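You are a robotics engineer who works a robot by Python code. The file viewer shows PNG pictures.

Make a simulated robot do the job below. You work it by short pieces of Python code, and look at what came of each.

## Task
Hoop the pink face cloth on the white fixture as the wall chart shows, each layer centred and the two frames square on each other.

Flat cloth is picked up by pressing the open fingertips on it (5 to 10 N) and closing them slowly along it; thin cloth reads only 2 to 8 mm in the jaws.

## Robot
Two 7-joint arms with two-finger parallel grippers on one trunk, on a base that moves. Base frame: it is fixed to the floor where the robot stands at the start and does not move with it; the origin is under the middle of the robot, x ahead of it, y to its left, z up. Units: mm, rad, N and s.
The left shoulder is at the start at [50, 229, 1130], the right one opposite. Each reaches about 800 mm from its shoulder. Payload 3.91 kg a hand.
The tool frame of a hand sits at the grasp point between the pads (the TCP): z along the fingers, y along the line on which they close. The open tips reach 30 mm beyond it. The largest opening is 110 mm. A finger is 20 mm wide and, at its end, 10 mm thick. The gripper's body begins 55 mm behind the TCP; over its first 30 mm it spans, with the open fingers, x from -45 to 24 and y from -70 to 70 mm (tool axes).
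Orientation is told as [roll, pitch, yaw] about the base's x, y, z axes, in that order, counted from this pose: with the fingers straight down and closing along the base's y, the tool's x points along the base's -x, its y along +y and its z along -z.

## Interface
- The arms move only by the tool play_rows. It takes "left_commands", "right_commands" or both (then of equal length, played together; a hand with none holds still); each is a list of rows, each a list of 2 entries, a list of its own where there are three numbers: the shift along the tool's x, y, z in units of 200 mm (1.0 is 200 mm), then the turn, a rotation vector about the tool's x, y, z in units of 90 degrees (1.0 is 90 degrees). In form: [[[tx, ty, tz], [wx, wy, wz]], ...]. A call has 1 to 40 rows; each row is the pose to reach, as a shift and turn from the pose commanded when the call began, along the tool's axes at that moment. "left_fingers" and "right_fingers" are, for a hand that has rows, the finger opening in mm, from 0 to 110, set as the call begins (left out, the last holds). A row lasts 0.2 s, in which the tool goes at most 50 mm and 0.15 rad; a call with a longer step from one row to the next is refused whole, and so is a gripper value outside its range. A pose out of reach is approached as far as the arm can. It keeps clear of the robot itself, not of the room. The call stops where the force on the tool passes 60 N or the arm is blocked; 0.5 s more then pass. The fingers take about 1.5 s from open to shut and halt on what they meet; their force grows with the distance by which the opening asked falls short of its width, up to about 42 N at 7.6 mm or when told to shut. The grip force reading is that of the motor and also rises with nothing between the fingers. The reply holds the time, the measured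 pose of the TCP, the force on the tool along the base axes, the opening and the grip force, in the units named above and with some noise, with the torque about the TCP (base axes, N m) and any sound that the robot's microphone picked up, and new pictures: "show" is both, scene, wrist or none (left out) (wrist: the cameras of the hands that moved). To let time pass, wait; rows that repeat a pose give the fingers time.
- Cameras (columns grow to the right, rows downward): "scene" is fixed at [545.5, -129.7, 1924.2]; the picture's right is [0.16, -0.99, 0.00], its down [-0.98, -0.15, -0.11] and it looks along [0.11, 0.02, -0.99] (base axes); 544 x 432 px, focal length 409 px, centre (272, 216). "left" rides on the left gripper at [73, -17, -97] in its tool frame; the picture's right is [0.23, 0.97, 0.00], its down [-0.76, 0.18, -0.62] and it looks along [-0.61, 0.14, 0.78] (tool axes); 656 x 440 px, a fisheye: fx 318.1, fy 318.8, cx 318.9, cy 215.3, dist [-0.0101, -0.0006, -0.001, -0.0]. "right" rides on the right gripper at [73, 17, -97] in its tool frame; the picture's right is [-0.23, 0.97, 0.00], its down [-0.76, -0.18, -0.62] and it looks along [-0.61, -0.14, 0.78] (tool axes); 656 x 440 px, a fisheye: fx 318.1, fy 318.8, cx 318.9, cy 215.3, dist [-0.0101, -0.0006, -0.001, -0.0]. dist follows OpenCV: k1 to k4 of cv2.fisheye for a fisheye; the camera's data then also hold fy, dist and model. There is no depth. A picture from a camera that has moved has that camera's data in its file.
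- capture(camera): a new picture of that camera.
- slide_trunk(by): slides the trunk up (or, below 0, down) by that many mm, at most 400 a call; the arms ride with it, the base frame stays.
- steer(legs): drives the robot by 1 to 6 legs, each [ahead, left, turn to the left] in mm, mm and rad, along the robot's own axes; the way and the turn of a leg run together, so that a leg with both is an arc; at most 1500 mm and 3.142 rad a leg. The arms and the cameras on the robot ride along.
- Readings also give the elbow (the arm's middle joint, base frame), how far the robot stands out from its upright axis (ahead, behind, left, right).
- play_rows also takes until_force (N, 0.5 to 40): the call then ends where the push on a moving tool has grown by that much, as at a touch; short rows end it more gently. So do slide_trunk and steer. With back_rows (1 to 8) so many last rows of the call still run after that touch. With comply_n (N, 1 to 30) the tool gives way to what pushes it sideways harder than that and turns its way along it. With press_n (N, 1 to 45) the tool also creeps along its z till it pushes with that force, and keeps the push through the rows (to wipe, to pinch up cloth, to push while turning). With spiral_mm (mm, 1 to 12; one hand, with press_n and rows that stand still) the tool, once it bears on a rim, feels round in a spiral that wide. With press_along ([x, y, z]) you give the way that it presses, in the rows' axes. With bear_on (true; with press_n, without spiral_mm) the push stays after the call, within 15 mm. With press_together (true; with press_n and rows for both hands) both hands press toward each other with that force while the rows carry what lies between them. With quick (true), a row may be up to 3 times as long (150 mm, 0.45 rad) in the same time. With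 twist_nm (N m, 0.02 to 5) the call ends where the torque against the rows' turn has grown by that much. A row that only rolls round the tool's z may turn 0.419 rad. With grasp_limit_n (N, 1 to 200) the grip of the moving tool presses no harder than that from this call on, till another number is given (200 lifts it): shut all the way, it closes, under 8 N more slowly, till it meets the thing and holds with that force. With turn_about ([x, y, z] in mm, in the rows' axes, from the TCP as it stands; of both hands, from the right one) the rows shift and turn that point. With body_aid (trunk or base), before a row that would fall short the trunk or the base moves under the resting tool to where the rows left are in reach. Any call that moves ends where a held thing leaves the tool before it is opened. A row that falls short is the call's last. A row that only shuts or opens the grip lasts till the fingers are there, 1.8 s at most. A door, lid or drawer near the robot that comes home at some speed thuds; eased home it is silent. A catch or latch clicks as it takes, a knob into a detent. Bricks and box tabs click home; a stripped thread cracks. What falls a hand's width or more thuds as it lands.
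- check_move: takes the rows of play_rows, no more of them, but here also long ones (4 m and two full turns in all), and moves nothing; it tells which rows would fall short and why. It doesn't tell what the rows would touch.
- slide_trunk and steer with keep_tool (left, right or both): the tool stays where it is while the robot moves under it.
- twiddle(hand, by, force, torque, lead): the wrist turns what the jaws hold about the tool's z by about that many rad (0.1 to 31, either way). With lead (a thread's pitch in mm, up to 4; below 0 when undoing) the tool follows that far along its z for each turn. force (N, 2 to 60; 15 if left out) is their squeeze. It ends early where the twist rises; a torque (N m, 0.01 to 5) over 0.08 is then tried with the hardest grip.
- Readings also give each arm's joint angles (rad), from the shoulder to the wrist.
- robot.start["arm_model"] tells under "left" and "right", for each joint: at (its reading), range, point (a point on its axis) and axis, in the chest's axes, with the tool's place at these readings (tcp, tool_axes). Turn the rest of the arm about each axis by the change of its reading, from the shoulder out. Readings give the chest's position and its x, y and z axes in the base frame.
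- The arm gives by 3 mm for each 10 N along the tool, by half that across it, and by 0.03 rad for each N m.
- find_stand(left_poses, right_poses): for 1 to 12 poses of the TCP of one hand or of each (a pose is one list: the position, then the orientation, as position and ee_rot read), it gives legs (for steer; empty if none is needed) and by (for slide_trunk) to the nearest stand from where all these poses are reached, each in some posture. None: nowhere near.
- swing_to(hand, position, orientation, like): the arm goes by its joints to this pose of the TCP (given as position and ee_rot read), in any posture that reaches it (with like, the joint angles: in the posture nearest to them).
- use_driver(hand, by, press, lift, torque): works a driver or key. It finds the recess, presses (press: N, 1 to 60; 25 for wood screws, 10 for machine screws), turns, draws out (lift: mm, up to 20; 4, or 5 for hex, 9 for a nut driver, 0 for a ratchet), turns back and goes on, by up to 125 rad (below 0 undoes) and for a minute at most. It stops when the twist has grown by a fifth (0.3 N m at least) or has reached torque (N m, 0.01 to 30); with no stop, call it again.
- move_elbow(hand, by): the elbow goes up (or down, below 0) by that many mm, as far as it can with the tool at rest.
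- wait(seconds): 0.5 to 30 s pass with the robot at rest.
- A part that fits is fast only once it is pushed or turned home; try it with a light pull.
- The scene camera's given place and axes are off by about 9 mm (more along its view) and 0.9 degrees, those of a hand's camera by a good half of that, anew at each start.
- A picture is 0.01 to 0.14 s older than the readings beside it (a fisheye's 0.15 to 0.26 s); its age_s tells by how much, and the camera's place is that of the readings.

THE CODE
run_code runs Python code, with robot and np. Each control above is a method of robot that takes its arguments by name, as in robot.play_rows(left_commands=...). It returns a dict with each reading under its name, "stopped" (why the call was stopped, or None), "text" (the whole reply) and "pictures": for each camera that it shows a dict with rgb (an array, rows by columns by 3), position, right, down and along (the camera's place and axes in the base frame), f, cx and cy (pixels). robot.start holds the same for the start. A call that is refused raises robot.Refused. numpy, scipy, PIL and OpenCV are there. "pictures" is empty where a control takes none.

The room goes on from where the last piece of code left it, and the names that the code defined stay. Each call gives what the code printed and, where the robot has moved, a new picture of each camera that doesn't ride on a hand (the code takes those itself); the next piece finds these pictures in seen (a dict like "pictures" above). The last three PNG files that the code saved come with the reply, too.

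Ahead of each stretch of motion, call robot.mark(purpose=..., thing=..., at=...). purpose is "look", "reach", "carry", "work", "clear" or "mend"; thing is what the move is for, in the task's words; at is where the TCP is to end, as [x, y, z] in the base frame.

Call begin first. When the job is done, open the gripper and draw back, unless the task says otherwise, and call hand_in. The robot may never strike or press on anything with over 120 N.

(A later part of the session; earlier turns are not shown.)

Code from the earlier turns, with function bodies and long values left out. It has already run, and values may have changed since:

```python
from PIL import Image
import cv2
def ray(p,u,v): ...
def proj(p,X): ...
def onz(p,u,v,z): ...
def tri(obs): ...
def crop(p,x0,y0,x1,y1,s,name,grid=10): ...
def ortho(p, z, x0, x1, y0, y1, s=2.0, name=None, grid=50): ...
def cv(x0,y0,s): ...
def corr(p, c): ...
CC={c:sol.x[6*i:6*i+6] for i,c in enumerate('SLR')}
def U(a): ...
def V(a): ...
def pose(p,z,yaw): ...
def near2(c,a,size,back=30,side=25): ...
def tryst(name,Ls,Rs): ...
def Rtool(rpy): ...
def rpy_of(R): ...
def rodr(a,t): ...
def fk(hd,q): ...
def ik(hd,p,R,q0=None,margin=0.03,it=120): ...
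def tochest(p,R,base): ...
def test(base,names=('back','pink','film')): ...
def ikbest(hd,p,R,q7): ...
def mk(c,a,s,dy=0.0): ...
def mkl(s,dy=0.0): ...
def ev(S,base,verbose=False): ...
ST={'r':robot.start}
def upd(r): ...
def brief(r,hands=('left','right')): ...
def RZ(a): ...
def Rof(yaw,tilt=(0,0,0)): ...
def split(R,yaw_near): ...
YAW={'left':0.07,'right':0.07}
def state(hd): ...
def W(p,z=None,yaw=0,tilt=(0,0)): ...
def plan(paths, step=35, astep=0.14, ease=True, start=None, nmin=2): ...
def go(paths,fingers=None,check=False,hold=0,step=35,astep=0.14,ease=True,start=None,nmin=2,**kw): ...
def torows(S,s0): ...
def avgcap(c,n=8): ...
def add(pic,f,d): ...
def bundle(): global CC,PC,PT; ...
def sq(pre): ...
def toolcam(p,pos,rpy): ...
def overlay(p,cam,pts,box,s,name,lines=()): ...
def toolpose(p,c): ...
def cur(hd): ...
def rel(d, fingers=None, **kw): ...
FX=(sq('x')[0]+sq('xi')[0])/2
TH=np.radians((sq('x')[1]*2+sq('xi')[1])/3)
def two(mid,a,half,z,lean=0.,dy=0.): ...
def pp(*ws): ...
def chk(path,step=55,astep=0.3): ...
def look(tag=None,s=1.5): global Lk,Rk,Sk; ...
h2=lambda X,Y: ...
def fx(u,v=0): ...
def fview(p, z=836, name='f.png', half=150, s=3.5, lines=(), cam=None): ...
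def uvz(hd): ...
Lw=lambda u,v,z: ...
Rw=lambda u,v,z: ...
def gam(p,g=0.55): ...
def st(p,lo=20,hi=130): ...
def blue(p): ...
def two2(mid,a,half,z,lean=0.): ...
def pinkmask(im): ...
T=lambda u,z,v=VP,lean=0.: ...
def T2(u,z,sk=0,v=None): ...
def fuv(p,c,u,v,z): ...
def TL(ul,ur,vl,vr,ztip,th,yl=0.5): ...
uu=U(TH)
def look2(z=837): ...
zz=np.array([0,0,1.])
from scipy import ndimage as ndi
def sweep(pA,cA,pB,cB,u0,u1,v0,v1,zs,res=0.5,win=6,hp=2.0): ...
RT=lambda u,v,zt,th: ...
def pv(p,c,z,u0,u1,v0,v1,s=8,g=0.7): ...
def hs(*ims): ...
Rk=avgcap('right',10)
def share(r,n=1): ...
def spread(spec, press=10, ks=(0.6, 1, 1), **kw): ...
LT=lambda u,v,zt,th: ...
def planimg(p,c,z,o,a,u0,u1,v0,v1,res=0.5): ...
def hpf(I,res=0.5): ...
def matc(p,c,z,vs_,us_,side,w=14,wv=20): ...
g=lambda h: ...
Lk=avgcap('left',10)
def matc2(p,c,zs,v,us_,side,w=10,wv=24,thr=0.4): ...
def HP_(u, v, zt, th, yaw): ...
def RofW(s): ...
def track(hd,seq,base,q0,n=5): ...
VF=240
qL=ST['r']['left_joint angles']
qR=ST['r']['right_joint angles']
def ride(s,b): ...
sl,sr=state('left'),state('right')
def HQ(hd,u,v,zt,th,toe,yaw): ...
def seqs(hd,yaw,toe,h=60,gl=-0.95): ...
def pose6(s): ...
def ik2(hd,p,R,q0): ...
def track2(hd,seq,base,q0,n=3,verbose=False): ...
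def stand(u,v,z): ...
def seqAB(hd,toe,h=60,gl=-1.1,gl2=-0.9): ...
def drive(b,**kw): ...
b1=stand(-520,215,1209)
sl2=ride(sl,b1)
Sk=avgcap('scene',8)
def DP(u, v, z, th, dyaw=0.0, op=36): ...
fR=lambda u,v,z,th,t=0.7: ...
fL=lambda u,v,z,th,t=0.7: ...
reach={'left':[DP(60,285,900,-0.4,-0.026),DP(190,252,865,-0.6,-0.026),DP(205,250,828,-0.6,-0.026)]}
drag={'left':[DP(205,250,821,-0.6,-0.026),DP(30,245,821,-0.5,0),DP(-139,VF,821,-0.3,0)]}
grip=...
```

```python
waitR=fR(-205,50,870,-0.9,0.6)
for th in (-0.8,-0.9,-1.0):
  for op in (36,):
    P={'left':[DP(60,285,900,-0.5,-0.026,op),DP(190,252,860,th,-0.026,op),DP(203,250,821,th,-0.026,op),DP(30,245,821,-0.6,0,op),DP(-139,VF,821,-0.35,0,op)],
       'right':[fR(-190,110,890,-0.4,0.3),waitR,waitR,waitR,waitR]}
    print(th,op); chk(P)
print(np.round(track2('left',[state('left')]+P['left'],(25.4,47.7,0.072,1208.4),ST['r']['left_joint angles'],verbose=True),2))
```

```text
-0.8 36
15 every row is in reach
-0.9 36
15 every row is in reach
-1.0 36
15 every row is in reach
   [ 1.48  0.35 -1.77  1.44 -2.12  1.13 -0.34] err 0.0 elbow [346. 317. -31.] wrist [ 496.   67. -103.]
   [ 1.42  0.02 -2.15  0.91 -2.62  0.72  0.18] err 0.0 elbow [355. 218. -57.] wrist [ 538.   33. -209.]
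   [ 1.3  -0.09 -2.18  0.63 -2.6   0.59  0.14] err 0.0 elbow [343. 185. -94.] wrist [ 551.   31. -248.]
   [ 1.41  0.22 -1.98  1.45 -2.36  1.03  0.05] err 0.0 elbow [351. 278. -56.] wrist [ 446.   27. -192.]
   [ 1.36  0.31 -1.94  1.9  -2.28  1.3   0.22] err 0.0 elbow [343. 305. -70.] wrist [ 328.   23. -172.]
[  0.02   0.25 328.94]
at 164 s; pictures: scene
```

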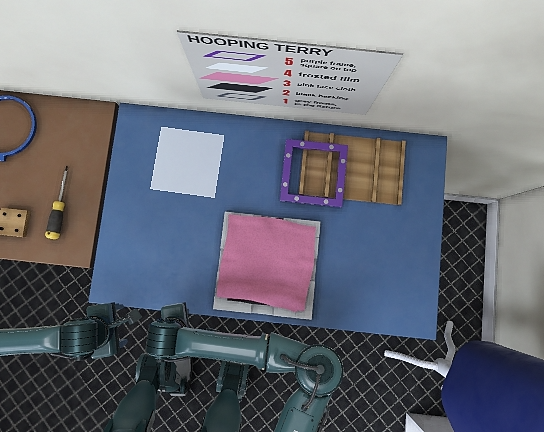

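```python
tgt=DP(204,250,828,-0.8,-0.026)
robot.mark(purpose='reach',thing='frosted film',at=[float(x) for x in tgt[:3]-[0,0,7]])
P={'left':[DP(40,290,895,-0.5,-0.026),DP(185,253,858,-0.78,-0.026),tgt],'right':[fR(-195,90,880,-0.6,0.4),waitR,waitR]}
r=go(P,fingers={'left':36,'right':36},step=42,grasp_limit_n=200)
r=rel({'left':[-zz*k for k in (4,8,11,14)]},until_force=2.0)
print(uvz('left'))
look(s=1.3)
Image.fromarray(Rk['rgb']).resize((1312,880),Image.LANCZOS).save('z.png')
```

```text
t 168.8 stopped None
  left [739.8, 128.4, 868.6] [-0.8, -0.02, 1.614] F [0.6, 0.1, 0.1] T [-0.01, -0.02, 0.01] open 35.5 gf 0.0 q [ 1.19 -0.12 -1.54  0.43 -2.48  0.67 -0.61] el [345.3, 242.5, 1096.8]
  right [331.1, -116.2, 885.7] [-0.989, -0.362, 2.128] F [0.1, 0.7, -0.5] T [-0.02, -0.02, 0.0] open 36.0 gf 0.1 q [-0.67  1.03 -0.24  2.38 -2.87  0.32  2.31] el [26.8, -444.3, 1069.0]
t 170.1 stopped stopped in row 4 (left hand): the force on the tool changed by as much as was asked; the commanded pose now lies on the row's line, as far along as the tool got
  left [739.6, 129.2, 862.1] [-0.8, -0.02, 1.614] F [0.2, 0.3, 0.5] T [0.0, 0.02, -0.03] open 35.5 gf 0.0 q [ 1.18 -0.15 -1.54  0.37 -2.47  0.64 -0.63] el [344.1, 232.8, 1094.5]
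[198.885 249.195 861.956]
at 170 s; pictures: scene, h.png, o.png, z.png
```

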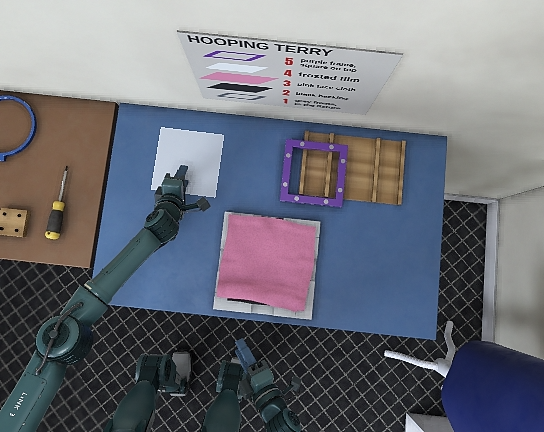

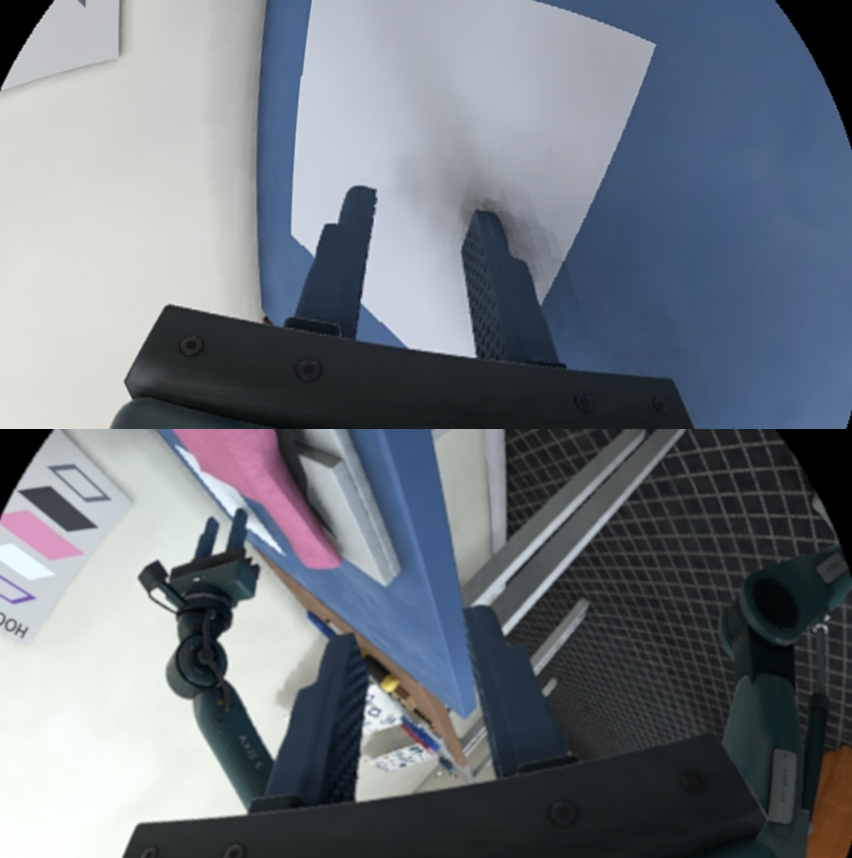

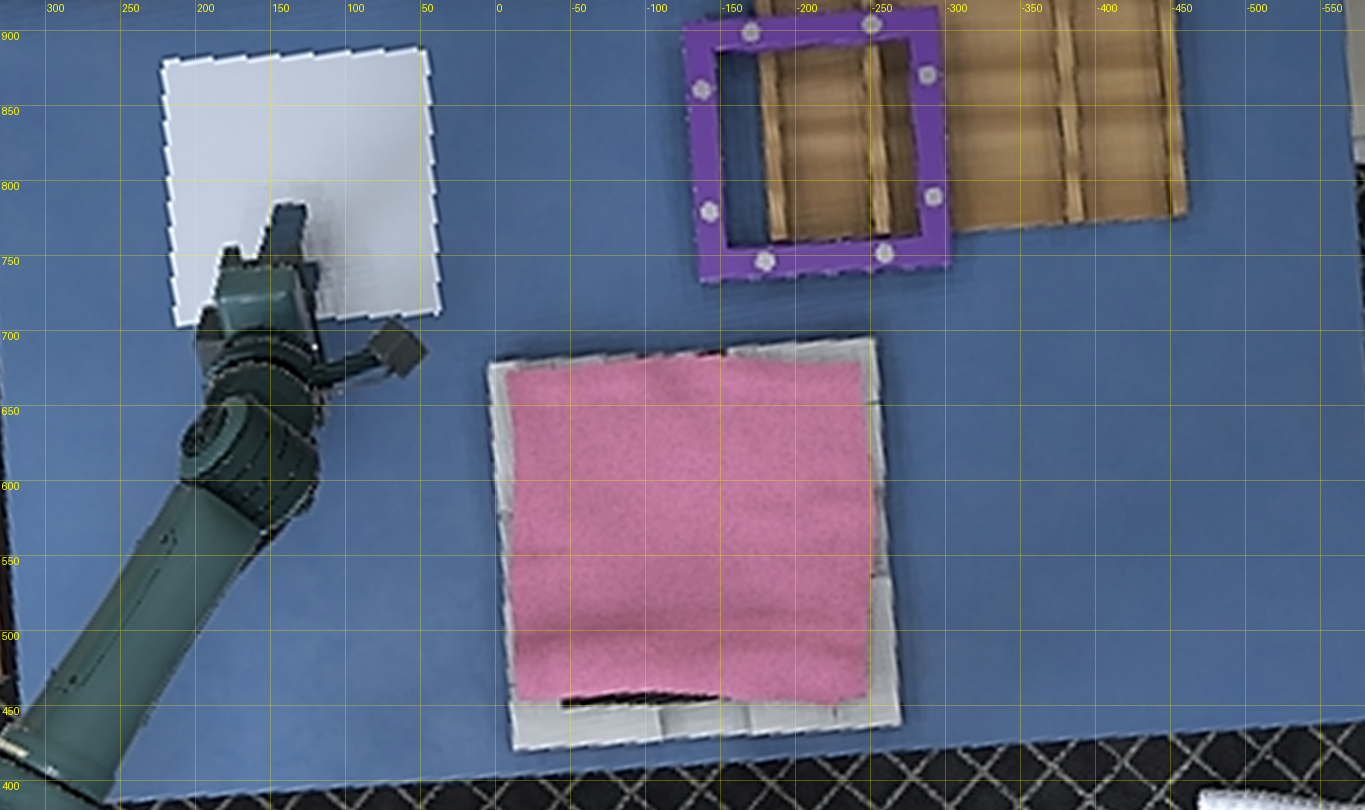

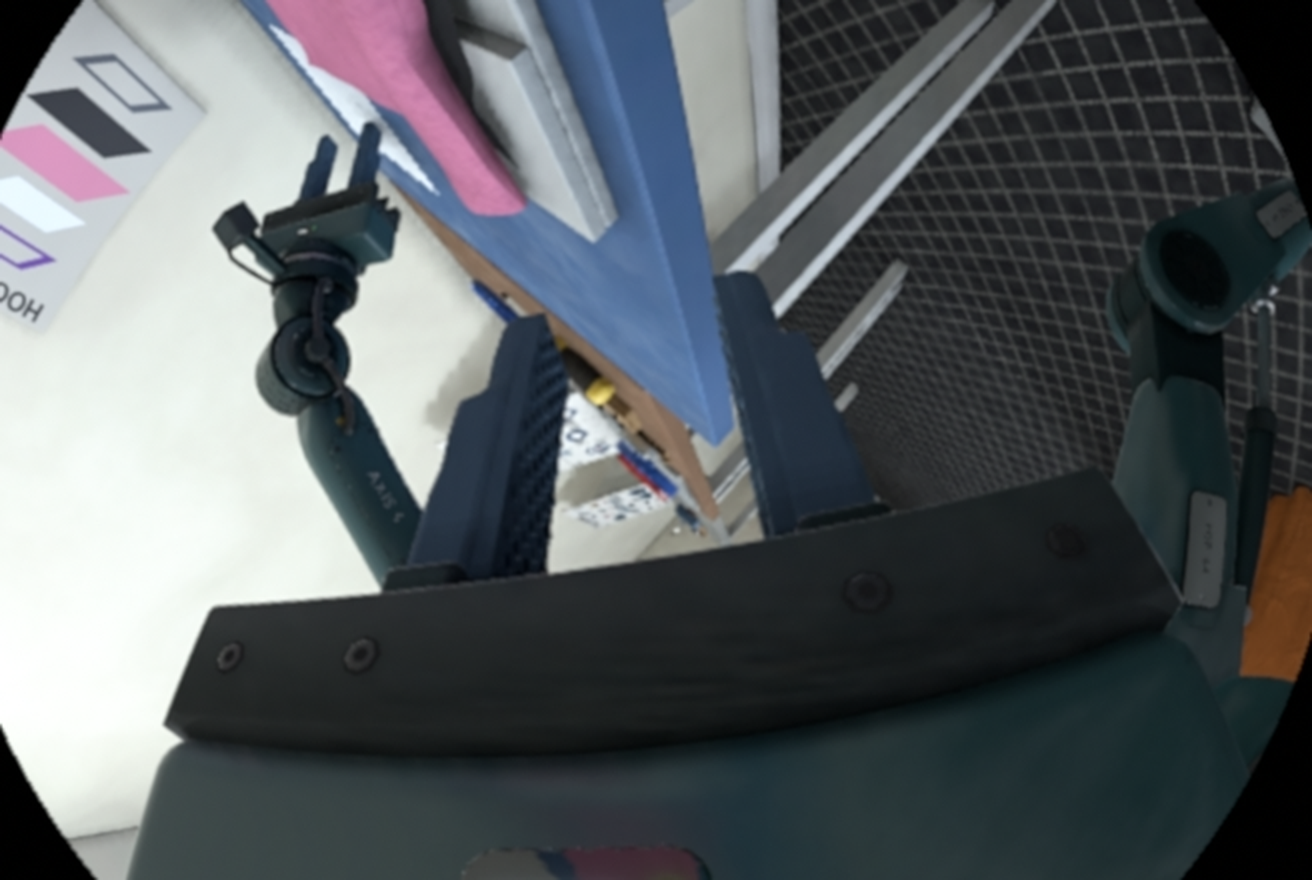

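```python
Rk=avgcap('right',12); RH=Rk
def pinview(p,c,look_at,fov=0.9,n=(1400,700)):
    cam=corr(p,CC[c]); o=np.array(cam['position']); f_=np.array(look_at)-o; f_/=np.linalg.norm(f_); rt=np.cross(f_,[0,0,1.]); rt/=np.linalg.norm(rt); dn=np.cross(f_,rt)
    F=n[0]/2/np.tan(fov/2); a,b=np.meshgrid(np.arange(n[0])-n[0]/2,np.arange(n[1])-n[1]/2)
    P=o+100*(f_+a[...,None]/F*rt+b[...,None]/F*dn); uv=proj(cam,P).astype(np.float32)
    return Image.fromarray((255*(cv2.remap(p['rgb'],uv[...,0],uv[...,1],cv2.INTER_CUBIC)/255.)**0.8).astype(np.uint8))
print(RZ(-TH)@(np.array(Rk['position'])-FX)+[0,0,FX[2]])
pinview(Rk,'R',np.r_[fx(-95,55)[:2],840],fov=0.8).save('z.png')
```

```text
[-266.115  -81.223  895.8  ]
at 170 s; pictures: z.png
```

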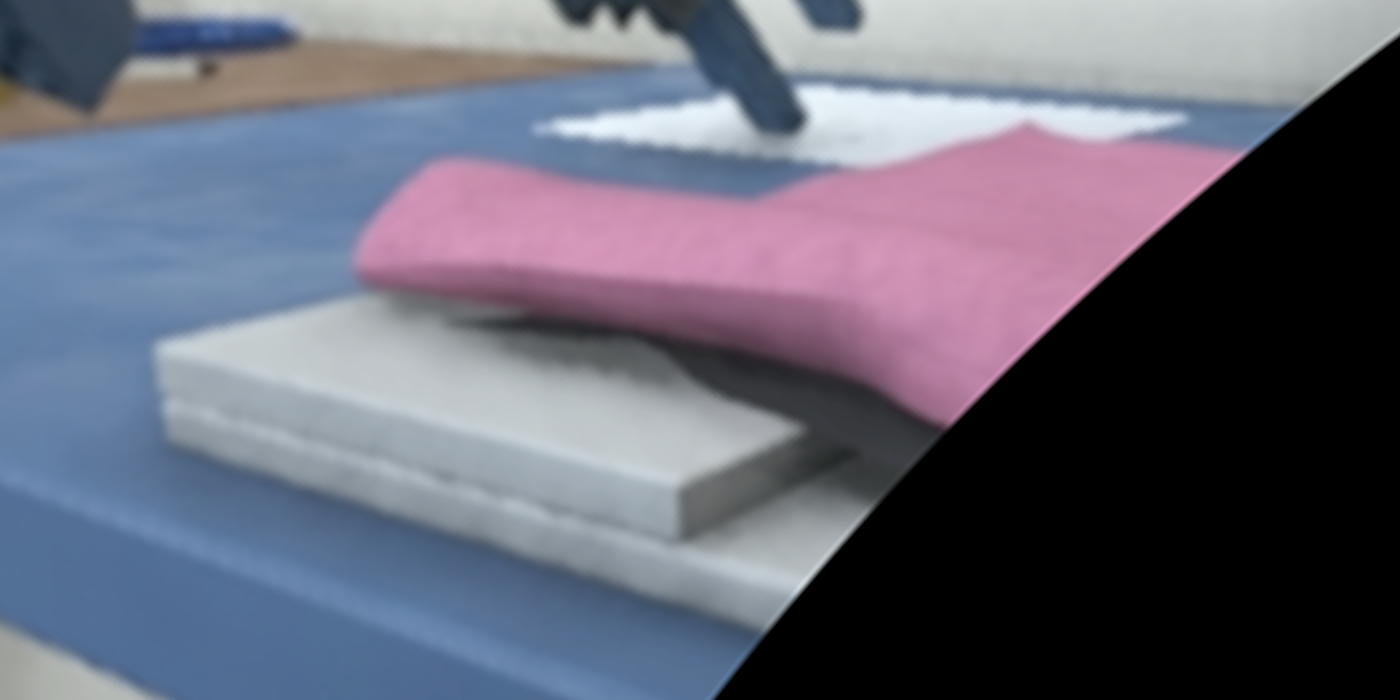

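```python
def DP(u,v,z,th,dyaw=0.,op=36):
    h=op/2+10; return HQ('left',u+h*np.cos(th),v,z+h*np.sin(-th),th,0,0.5*np.pi+dyaw)
s=state('left'); down=[float(x) for x in RofW(s).T@np.array([0,0,-1.])]
end=DP(-140,VF,820.3,-0.4,-0.01)
robot.mark(purpose='carry',thing='frosted film',at=[float(x) for x in end[:3]])
r=rel({'left':[-zz*0.7]*2},press_n=3,press_along=down)
r=go({'left':[DP(150,249,820.6,-0.75,-0.02),DP(0,244,820.4,-0.55,-0.015),end]},step=26,press_n=3,press_along=down)
r=upd(robot.wait(seconds=0.5)); print(uvz('left'),r['left_mean force'])
look(s=1.3)
ortho(corr(Sk,CC['S']),820,300,720,-100,360,2.4,'o.png')
pinview(Rk,'R',np.r_[fx(-150,240)[:2],820],fov=0.8).save('z.png')
```

```text
t 170.7 stopped None
  left [740.5, 127.1, 862.8] [-0.801, -0.02, 1.614] F [0.0, 1.3, 2.9] T [-0.02, -0.04, 0.03] open 35.6 gf 0.1 q [ 1.18 -0.17 -1.54  0.34 -2.46  0.62 -0.64] el [344.2, 228.2, 1094.7]
t 174.0 stopped None
  left [417.0, 98.6, 858.9] [-0.397, -0.001, 1.629] F [0.1, 0.9, 0.8] T [0.0, 0.02, 0.02] open 35.6 gf 0.0 q [ 1.05  0.37 -1.63  1.92 -2.51  1.52  0.03] el [309.8, 391.5, 1061.0]
[-126.689  239.463  858.328] [0.25, 0.46, -0.01]
at 175 s; pictures: scene, h.png, o.png, z.png
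```

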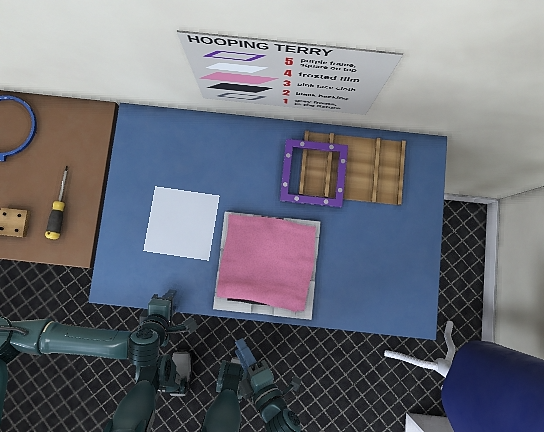

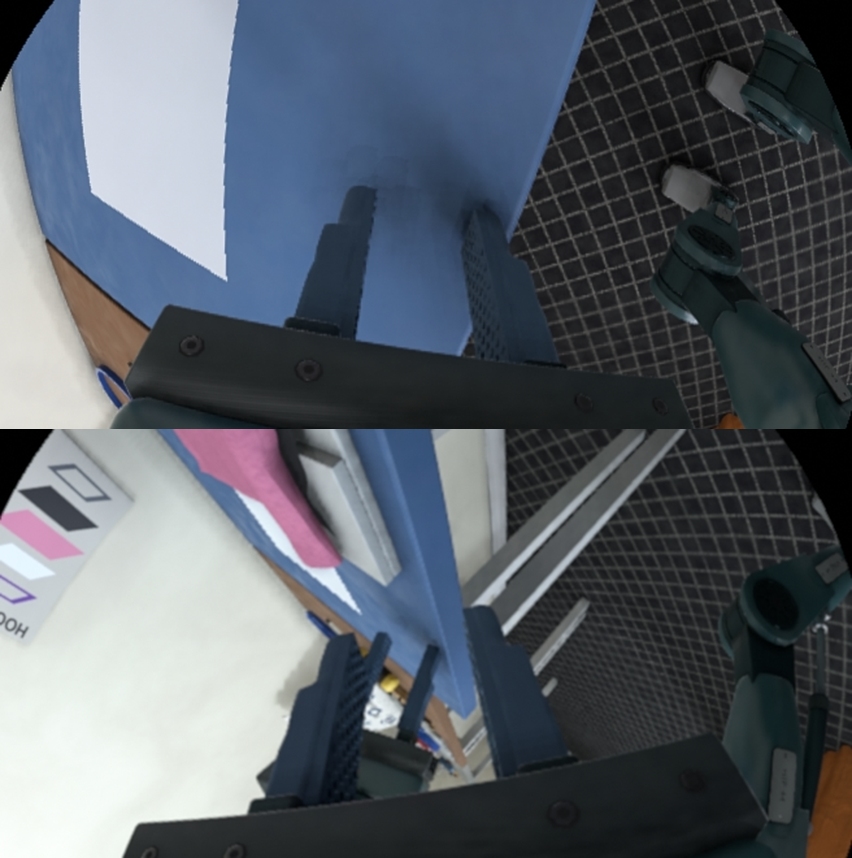

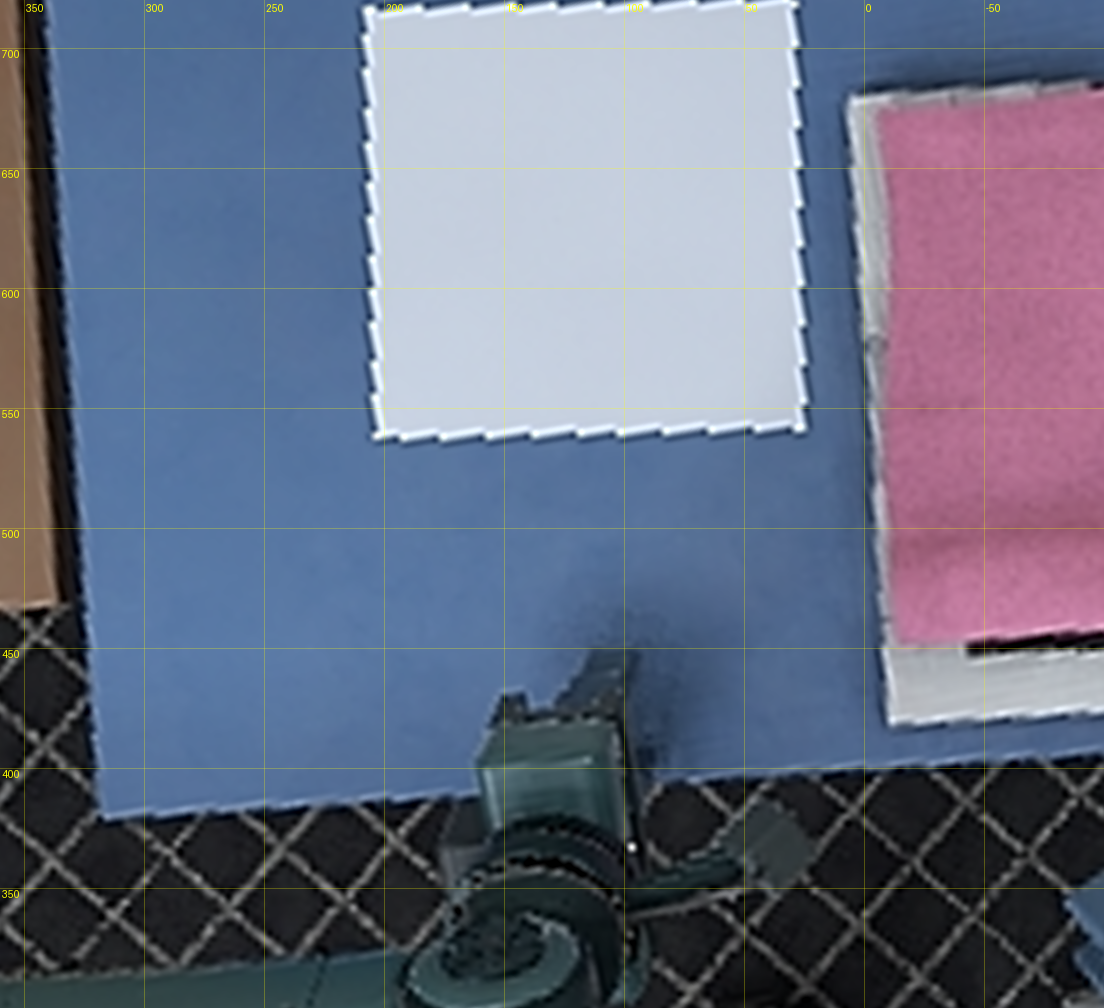

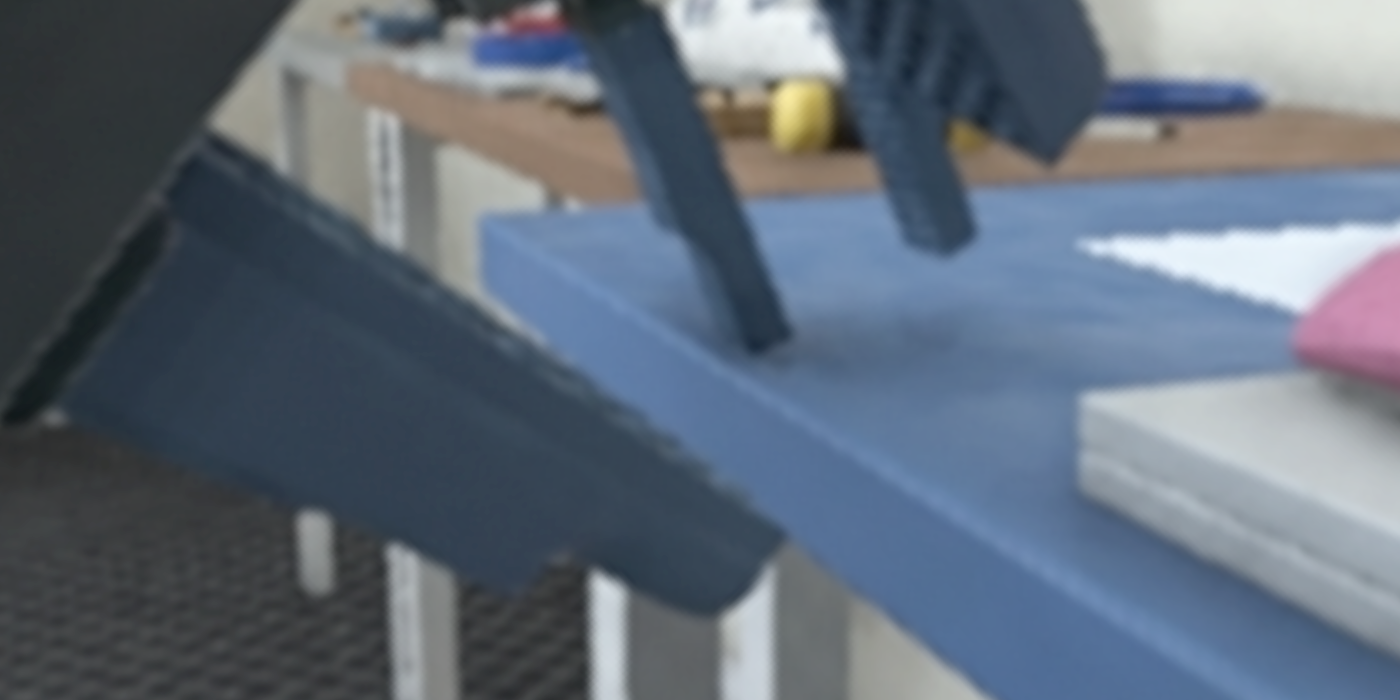

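```python
def filmfit(p,z,box,cam=None,thr=None):
    cam=cam or corr(p,CC['S']); s=2; x0,x1,y0,y1=box; im=ortho(cam,z,x0,x1,y0,y1,s).astype(float)
    m=(im.min(2)>(thr or 140)); m=ndi.binary_opening(m,iterations=3); lab,n=ndi.label(m); m=lab==np.argmax(np.bincount(lab.ravel())[1:])+1
    c=max(cv2.findContours(m.astype(np.uint8),cv2.RETR_EXTERNAL,cv2.CHAIN_APPROX_NONE)[0],key=len)[:,0]
    P=np.c_[x1-(c[:,1]+.5)/s,y1-(c[:,0]+.5)/s]; Q_=(P-FX[:2])@RZ(TH)[:2,:2]; ce=(Q_.max(0)+Q_.min(0))/2; d_=Q_-ce; o={}
    for nm,ax,sg in (('far',0,1),('near',0,-1),('left',1,1),('right',1,-1)):
        k=(d_[:,ax]*sg>55)&(abs(d_[:,1-ax])<70); a,b=np.polyfit(d_[k,1-ax],Q_[k,ax],1); o[nm]=(round(b,1),round(np.degrees(a)*(-1 if ax==0 else 1),1))
    return o
o=filmfit(Sk,821,(500,760,10,240)); print(o)
un,vc=o['near'][0],(o['left'][0]+o['right'][0])/2; ang=np.radians(np.mean([o[k][1] for k in o]))
Lv=lambda u,v,z,a=0.:W(fx(u,v),z,TH+0.5*np.pi+a)
robot.mark(purpose='mend',thing='frosted film',at=[float(x) for x in Lv(un+60,vc,851)[:3]])
P={'left':[HQ('left',-90,242,850,-0.3,0,0.5*np.pi),Lv(un+45,vc,875,ang),Lv(un+60,vc,856,ang)]}
chk({'left':P['left']+[Lv(-115,VF,851)]})
r=go(P,step=35)
r=rel({'left':[-zz*2]*4},press_n=6)
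share(r)
```

```text
{'far': (np.float64(176.8), np.float64(-2.5)), 'near': (np.float64(-2.2), np.float64(-2.3)), 'left': (np.float64(333.3), np.float64(-2.3)), 'right': (np.float64(154.2), np.float64(-2.5))}
8 every row is in reach
t 176.3 stopped None
  left [598.4, 116.4, 856.7] [-0.002, 0.002, 1.599] F [0.2, 0.0, -0.1] T [0.01, -0.01, 0.0] open 35.6 gf 0.1 q [ 1.22 -0.01 -1.43  0.7  -1.91  1.4  -0.9 ] el [352.9, 279.1, 1105.9]
t 177.4 stopped None
  left [599.0, 116.9, 851.3] [-0.003, 0.0, 1.597] F [-0.6, 0.3, 5.8] T [0.02, 0.12, -0.01] open 35.6 gf 0.3 q [ 1.21 -0.02 -1.43  0.68 -1.91  1.38 -0.91] el [353.0, 275.8, 1104.5]
  left_mean force [-0.47, 0.23, 4.88]
  right_mean force [-0.26, 0.04, 0.05]
left [ 57.7 246.  850.6] tilt -0.003 Fu -0.5 Fz 4.9  cop u -21.6 v 4.1 (tips ±23) far share 0.03
right [-225.4   32.8  885.3] tilt -0.777 Fu -0.3 Fz 0.1  cop u -7.9 v -3.4 (tips ±23) far share 0.33
at 177 s; pictures: scene
```

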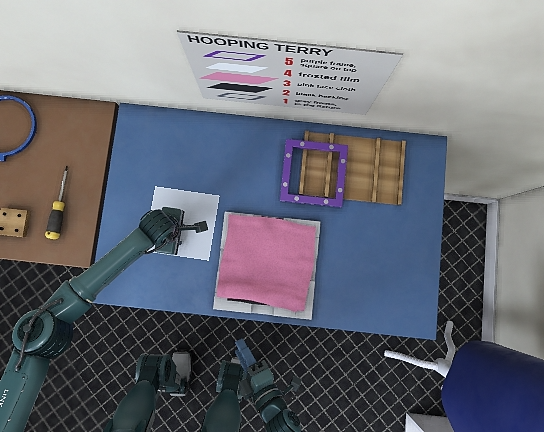

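```python
robot.mark(purpose='carry',thing='frosted film',at=[float(x) for x in Lv(-114,VF,851)[:3]])
e=Lv(-114,VF,850.4,0.); e[4:6]=V(TH)[:2]*0.004
r=go({'left':[e]},step=18,press_n=6)
r=upd(robot.wait(seconds=0.5)); share(r)
look(s=1.3)
ortho(corr(Sk,CC['S']),820,300,720,-100,360,2.4,'o.png')
pinview(Rk,'R',np.r_[fx(-150,220)[:2],820],fov=0.8).save('z.png')
```

```text
t 180.1 stopped None
  left [430.1, 98.9, 850.2] [-0.001, -0.001, 1.636] F [2.0, -0.1, 7.6] T [-0.02, 0.06, 0.0] open 35.3 gf 0.0 q [ 1.09  0.32 -1.52  1.64 -2.04  1.5  -0.25] el [318.5, 378.2, 1069.7]
left [-112.7  239.9  850.4] tilt -0.003 Fu 2.4 Fz 8.2  cop u -17.4 v 1.0 (tips ±23) far share 0.12
right [-225.1   32.7  885.5] tilt -0.777 Fu -0.3 Fz 0.1  cop u -23.1 v 52.1 (tips ±23) far share -0.00
at 181 s; pictures: scene, h.png, o.png, z.png
```

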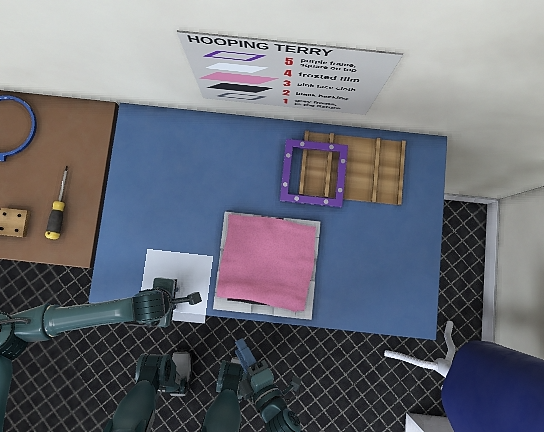

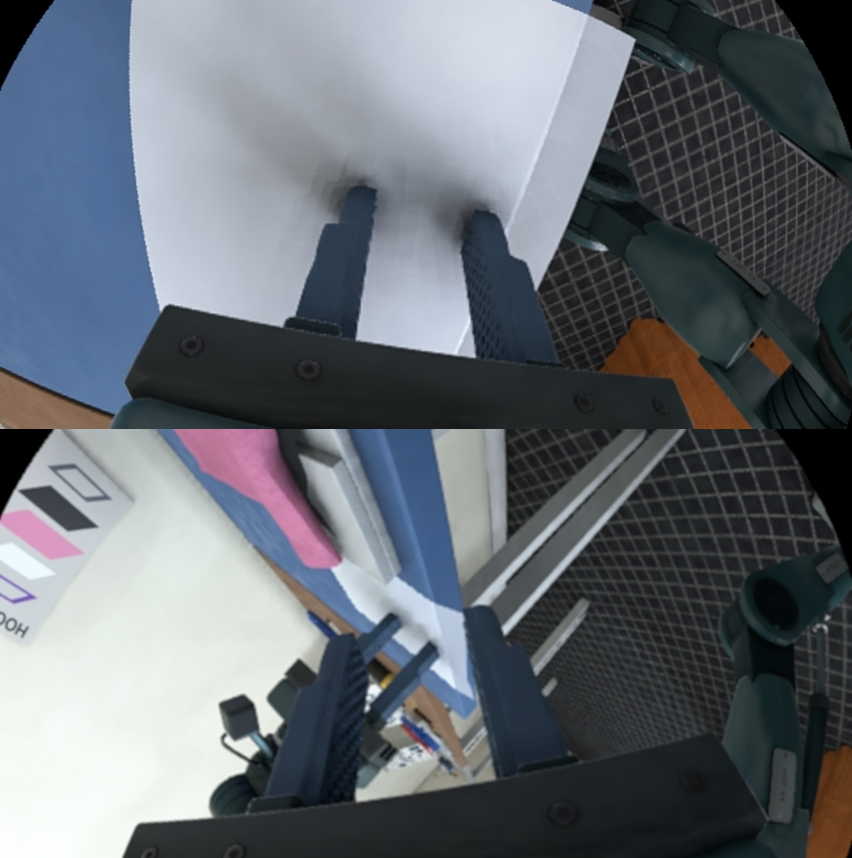

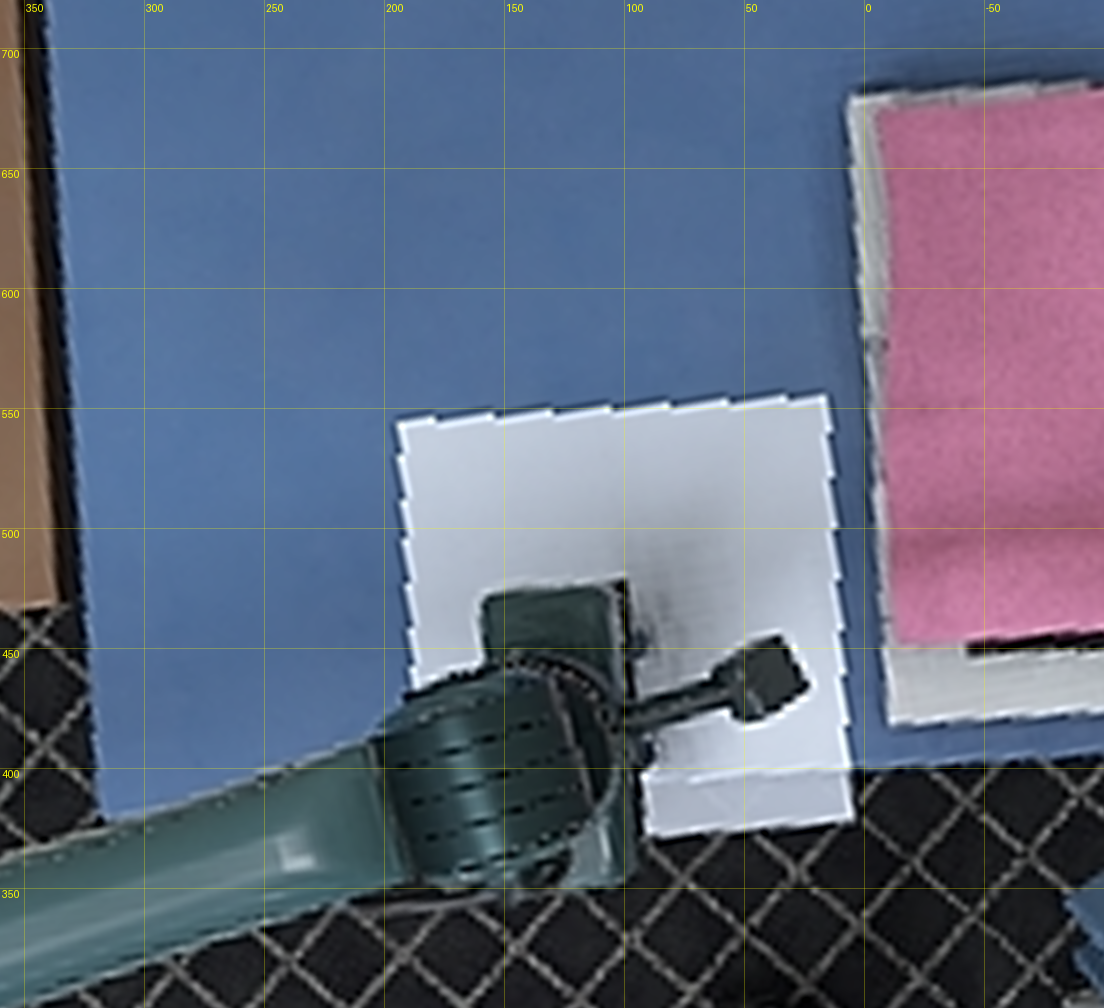

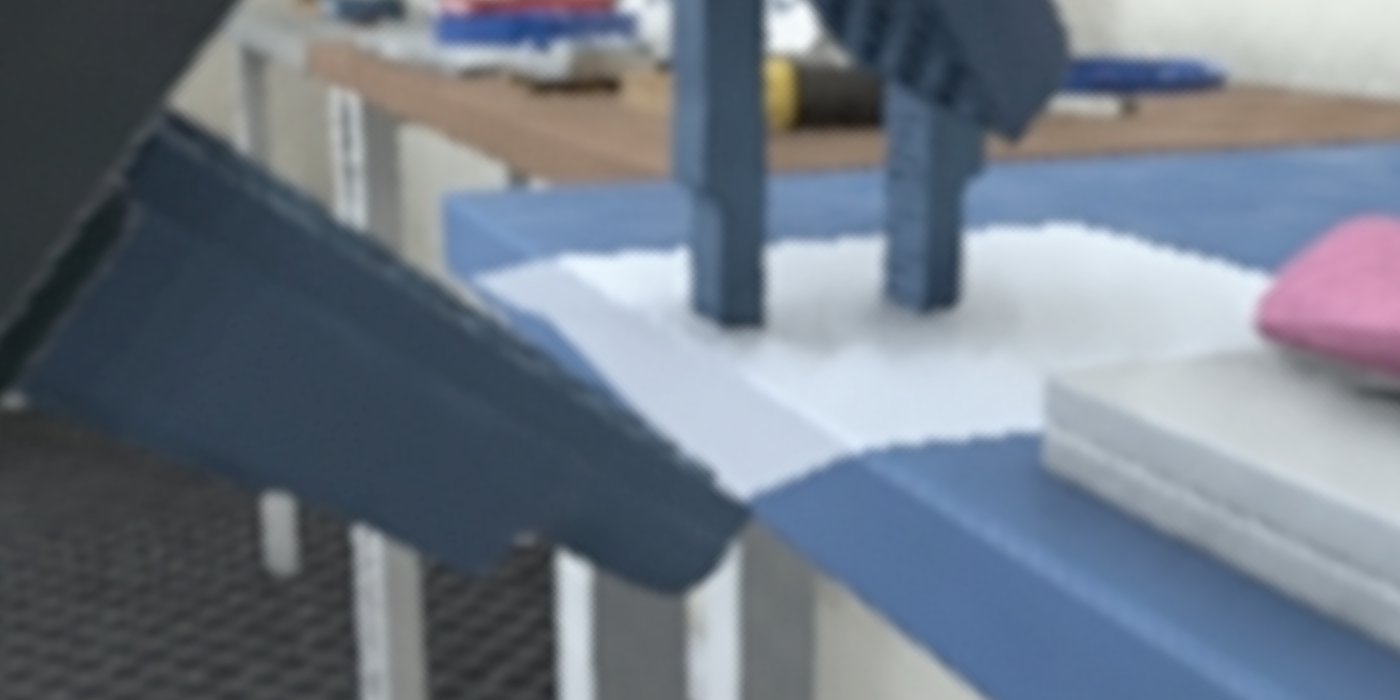

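```python
VF=238.1; HH=58; GL=-1.3
def both(u,vc,z,th,h=HH,t=0.7): return fL(u,vc+h,z,th,t),fR(u,vc-h,z,th,t)
pre=both(-198,VF,822,GL,HH+30); gr=both(-158,VF,821.5,GL)
P={'left':[Lv(-122,244,872),fL(-168,290,868,-0.7,0.4),pre[0],gr[0]],'right':[fR(-205,65,864,-0.95,0.6),fR(-205,110,845,-1.15,0.7),pre[1],gr[1]]}
chk(P,step=45,astep=0.2)
rest=[both(-110,VF,900,-1.0),both(-40,VF-20,1040,-0.6),both(55,0,1040,-0.6),both(0,0,950,-0.8),both(-72,0,856,-0.9),both(-110,0,885,-0.9,HH+30)]
P2={'left':P['left'][1:]+[w[0] for w in rest],'right':P['right'][1:]+[w[1] for w in rest]}
chk(P2,step=60,astep=0.3)
base=tuple(ST['r']['chest position'][:2])+(0.072,ST['r']['chest position'][2]); print(base)
for hd in P2: print(np.round(track2(hd,[state(hd)]+P2[hd],base,ST['r'][hd+'_joint angles'],verbose=True),2))
```

```text
11 left hand would fall short: row 5, 6, 7, 8, 9, 10, 11 (row 5: joint 5 at its end (1 is at the shoulder); short by 5.0 mm and 0.052 rad; another posture of the arm reaches the last pose; with body_aid the robot looks for a place from which the rows are in reach)
21 left hand would fall short: row 3, 4, 5, 6, 7, 8, 19, 20, 21 (row 3: joint 5 at its end (1 is at the shoulder); short by 5.0 mm and 0.052 rad; another posture of the arm reaches the last pose; with body_aid the robot looks for a place from which the rows are in reach)
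(26.5, 47.3, 0.072, 1209.4)
   [-0.31  0.25 -0.34  2.38 -2.86  1.21 -1.28] err 24.6 elbow [ -24.  299. -293.] wrist [ 229.  177. -187.]
   [-0.37  0.86 -0.72  2.01 -2.14 -0.27 -2.02] err 0.0 elbow [ -13.  455. -203.] wrist [ 160.  252. -342.]
   [-0.27  0.71 -0.7   1.96 -2.01 -0.12 -2.17] err 0.0 elbow [   1.  422. -239.] wrist [ 199.  222. -343.]
   [-0.27  0.25 -0.17  2.21 -2.35  0.89 -1.79] err 0.0 elbow [ -11.  303. -295.] wrist [ 268.  221. -218.]
   [ 0.61  0.51 -0.47  2.11 -2.12  1.39 -0.9 ] err 0.0 elbow [ 222.  373. -215.] wrist [384. 201. -31.]
   [ 1.4   0.15 -1.43  1.38 -2.01  0.79 -0.49] err 0.0 elbow [355. 256. -51.] wrist [478. -18. -31.]
   [ 1.09  0.21 -1.47  1.62 -2.68  0.76 -0.22] err 0.0 elbow [ 324.  274. -139.] wrist [ 397.  -18. -142.]
   [-0.1  -0.4  -0.4   1.66 -2.86  0.79 -1.86] err 22.0 elbow [  39.  101. -283.] wrist [ 319.   -5. -259.]
   [-0.27 -0.4  -0.4   1.91 -2.86  0.92 -1.92] err 25.9 elbow [  -7.  101. -277.] wrist [ 281.   27. -233.]
[ 25.92   0.   250.53]
   [-0.63  0.63 -0.32  2.19 -2.02  0.18  0.96] err 0.0 elbow [ -85. -407. -217.] wrist [ 158. -248. -296.]
   [-0.36  0.72 -0.74  2.02 -1.85 -0.21  0.73] err 0.0 elbow [ -21. -423. -232.] wrist [ 157. -208. -342.]
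   [-0.19  0.63 -0.82  1.95 -1.39 -0.18  0.31] err 0.0 elbow [  14. -400. -257.] wrist [ 197. -178. -343.]
   [ 0.55  0.89 -1.31  2.2  -0.16 -0.58 -0.15] err 0.0 elbow [ 164. -458. -176.] wrist [ 266. -178. -218.]
   [ 1.22  0.92 -1.27  2.11  1.21 -0.82 -0.57] err 0.0 elbow [ 243. -464.  -64.] wrist [ 382. -199.  -31.]
   [ 1.04  1.11 -0.94  1.54  1.91 -1.01 -1.58] err 0.0 elbow [ 189. -499.  -67.] wrist [ 476. -417.  -31.]
   [ 0.46  1.23 -0.69  1.77  1.94 -0.6  -1.88] err 0.0 elbow [ 115. -517.  -96.] wrist [ 395. -417. -142.]
   [-0.22  1.03 -0.2   1.82  1.92 -0.52 -2.27] err 0.0 elbow [  33. -492. -164.] wrist [ 312. -416. -249.]
   [-0.45  0.8   0.27  1.92  1.74 -0.85 -2.21] err 0.0 elbow [ -26. -454. -200.] wrist [ 274. -446. -220.]
[  0.03   0.18 228.4 ]
at 181 s; pictures: scene
```

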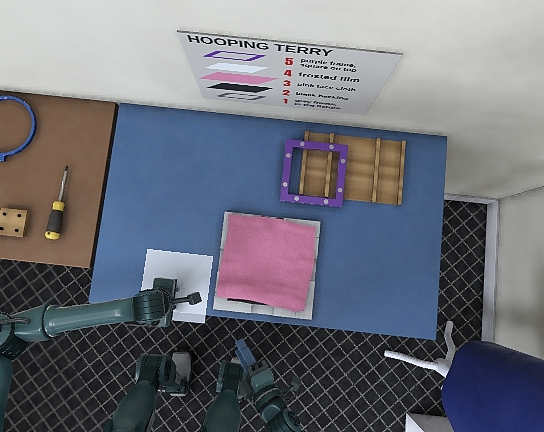

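```python
for GL_,toe in ((-1.3,0.7),(-1.2,0.7),(-1.15,0.6),(-1.15,0.8)):
  pre=both(-198,VF,822,GL_,HH+30,toe); gr=both(-158,VF,821.5,GL_,HH,toe)
  for mid in ((-160,300,866,-0.35,0.65),(-175,320,860,-0.6,0.8)):
    P={'left':[Lv(-120,244,872),fL(*mid),pre[0],gr[0]],'right':[fR(-205,65,864,-0.95,0.6),fR(-205,110,845,-1.05,toe),pre[1],gr[1]]}
    up=[both(-110,VF,900,-1.0,HH,toe),both(-40,VF,1040,-0.6,HH,toe)]
    print(GL_,toe,mid,end=' '); chk({'left':P['left']+[w[0] for w in up],'right':P['right']+[w[1] for w in up]},step=45,astep=0.15)
```

```text
-1.3 0.7 (-160, 300, 866, -0.35, 0.65) 20 every row is in reach
-1.3 0.7 (-175, 320, 860, -0.6, 0.8) 20 every row is in reach
-1.2 0.7 (-160, 300, 866, -0.35, 0.65) 19 every row is in reach
-1.2 0.7 (-175, 320, 860, -0.6, 0.8) 20 every row is in reach
-1.15 0.6 (-160, 300, 866, -0.35, 0.65) 19 every row is in reach
-1.15 0.6 (-175, 320, 860, -0.6, 0.8) 20 every row is in reach
-1.15 0.8 (-160, 300, 866, -0.35, 0.65) 19 every row is in reach
-1.15 0.8 (-175, 320, 860, -0.6, 0.8) 19 every row is in reach
at 181 s; pictures: scene
```

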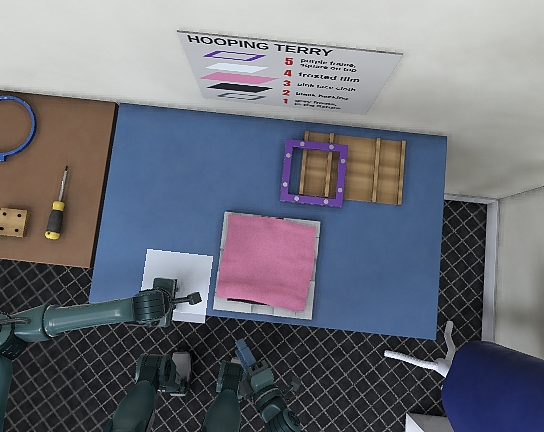

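```python
GL=-1.25
pre=both(-198,VF,824,GL,HH+30); gr=both(-158,VF,821.5,GL)
robot.mark(purpose='reach',thing='frosted film',at=[float(x) for x in gr[0][:3]])
r=rel({'left':[-uu*3.5,-uu*3.5+zz*4,-uu*4+zz*16]})
P={'left':[fL(-160,300,866,-0.35,0.65),pre[0]],'right':[fR(-205,105,848,-1.05,0.7),pre[1]]}
r=go(P,fingers={'left':46,'right':46},step=35)
r=upd(robot.wait(seconds=0.5))
look(s=1.3)
ortho(corr(Sk,CC['S']),820,300,720,-100,360,2.4,'o.png')
a=pinview(Rk,'R',np.r_[fx(-165,200)[:2],815],fov=1.0,n=(900,600)); b=pinview(Lk,'L',np.r_[fx(-165,290)[:2],815],fov=1.0,n=(900,600)); hs(b,a).save('z.png')
print(filmfit(Sk,821,(360,600,0,220)))
```

```text
t 181.7 stopped None
  left [424.1, 100.8, 863.3] [0.001, -0.002, 1.636] F [-0.2, -0.4, -0.3] T [-0.02, 0.01, 0.01] open 35.7 gf 0.1 q [ 1.1   0.33 -1.51  1.69 -2.02  1.52 -0.23] el [321.3, 378.8, 1074.8]
t 185.1 stopped None
  left [319.0, 197.7, 833.4] [-1.316, 0.203, 0.962] F [0.8, 0.0, 0.2] T [0.01, -0.02, -0.01] open 45.6 gf 0.1 q [-0.5   0.74 -0.5   2.06 -2.88 -0.08 -1.31] el [-51.9, 472.6, 990.9]
  right [330.0, -16.8, 833.2] [-1.327, -0.206, 2.309] F [-0.1, 0.0, 0.7] T [0.03, 0.0, -0.01] open 46.4 gf 0.0 q [-0.48  0.59 -0.55  2.05 -2.88 -0.    1.71] el [-4.0, -347.3, 969.5]
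{'far': (np.float64(2.9), np.float64(-0.6)), 'near': (np.float64(-167.8), np.float64(-0.2)), 'left': (np.float64(327.6), np.float64(-0.5)), 'right': (np.float64(148.8), np.float64(-0.3))}
at 186 s; pictures: scene, h.png, o.png, z.png
```

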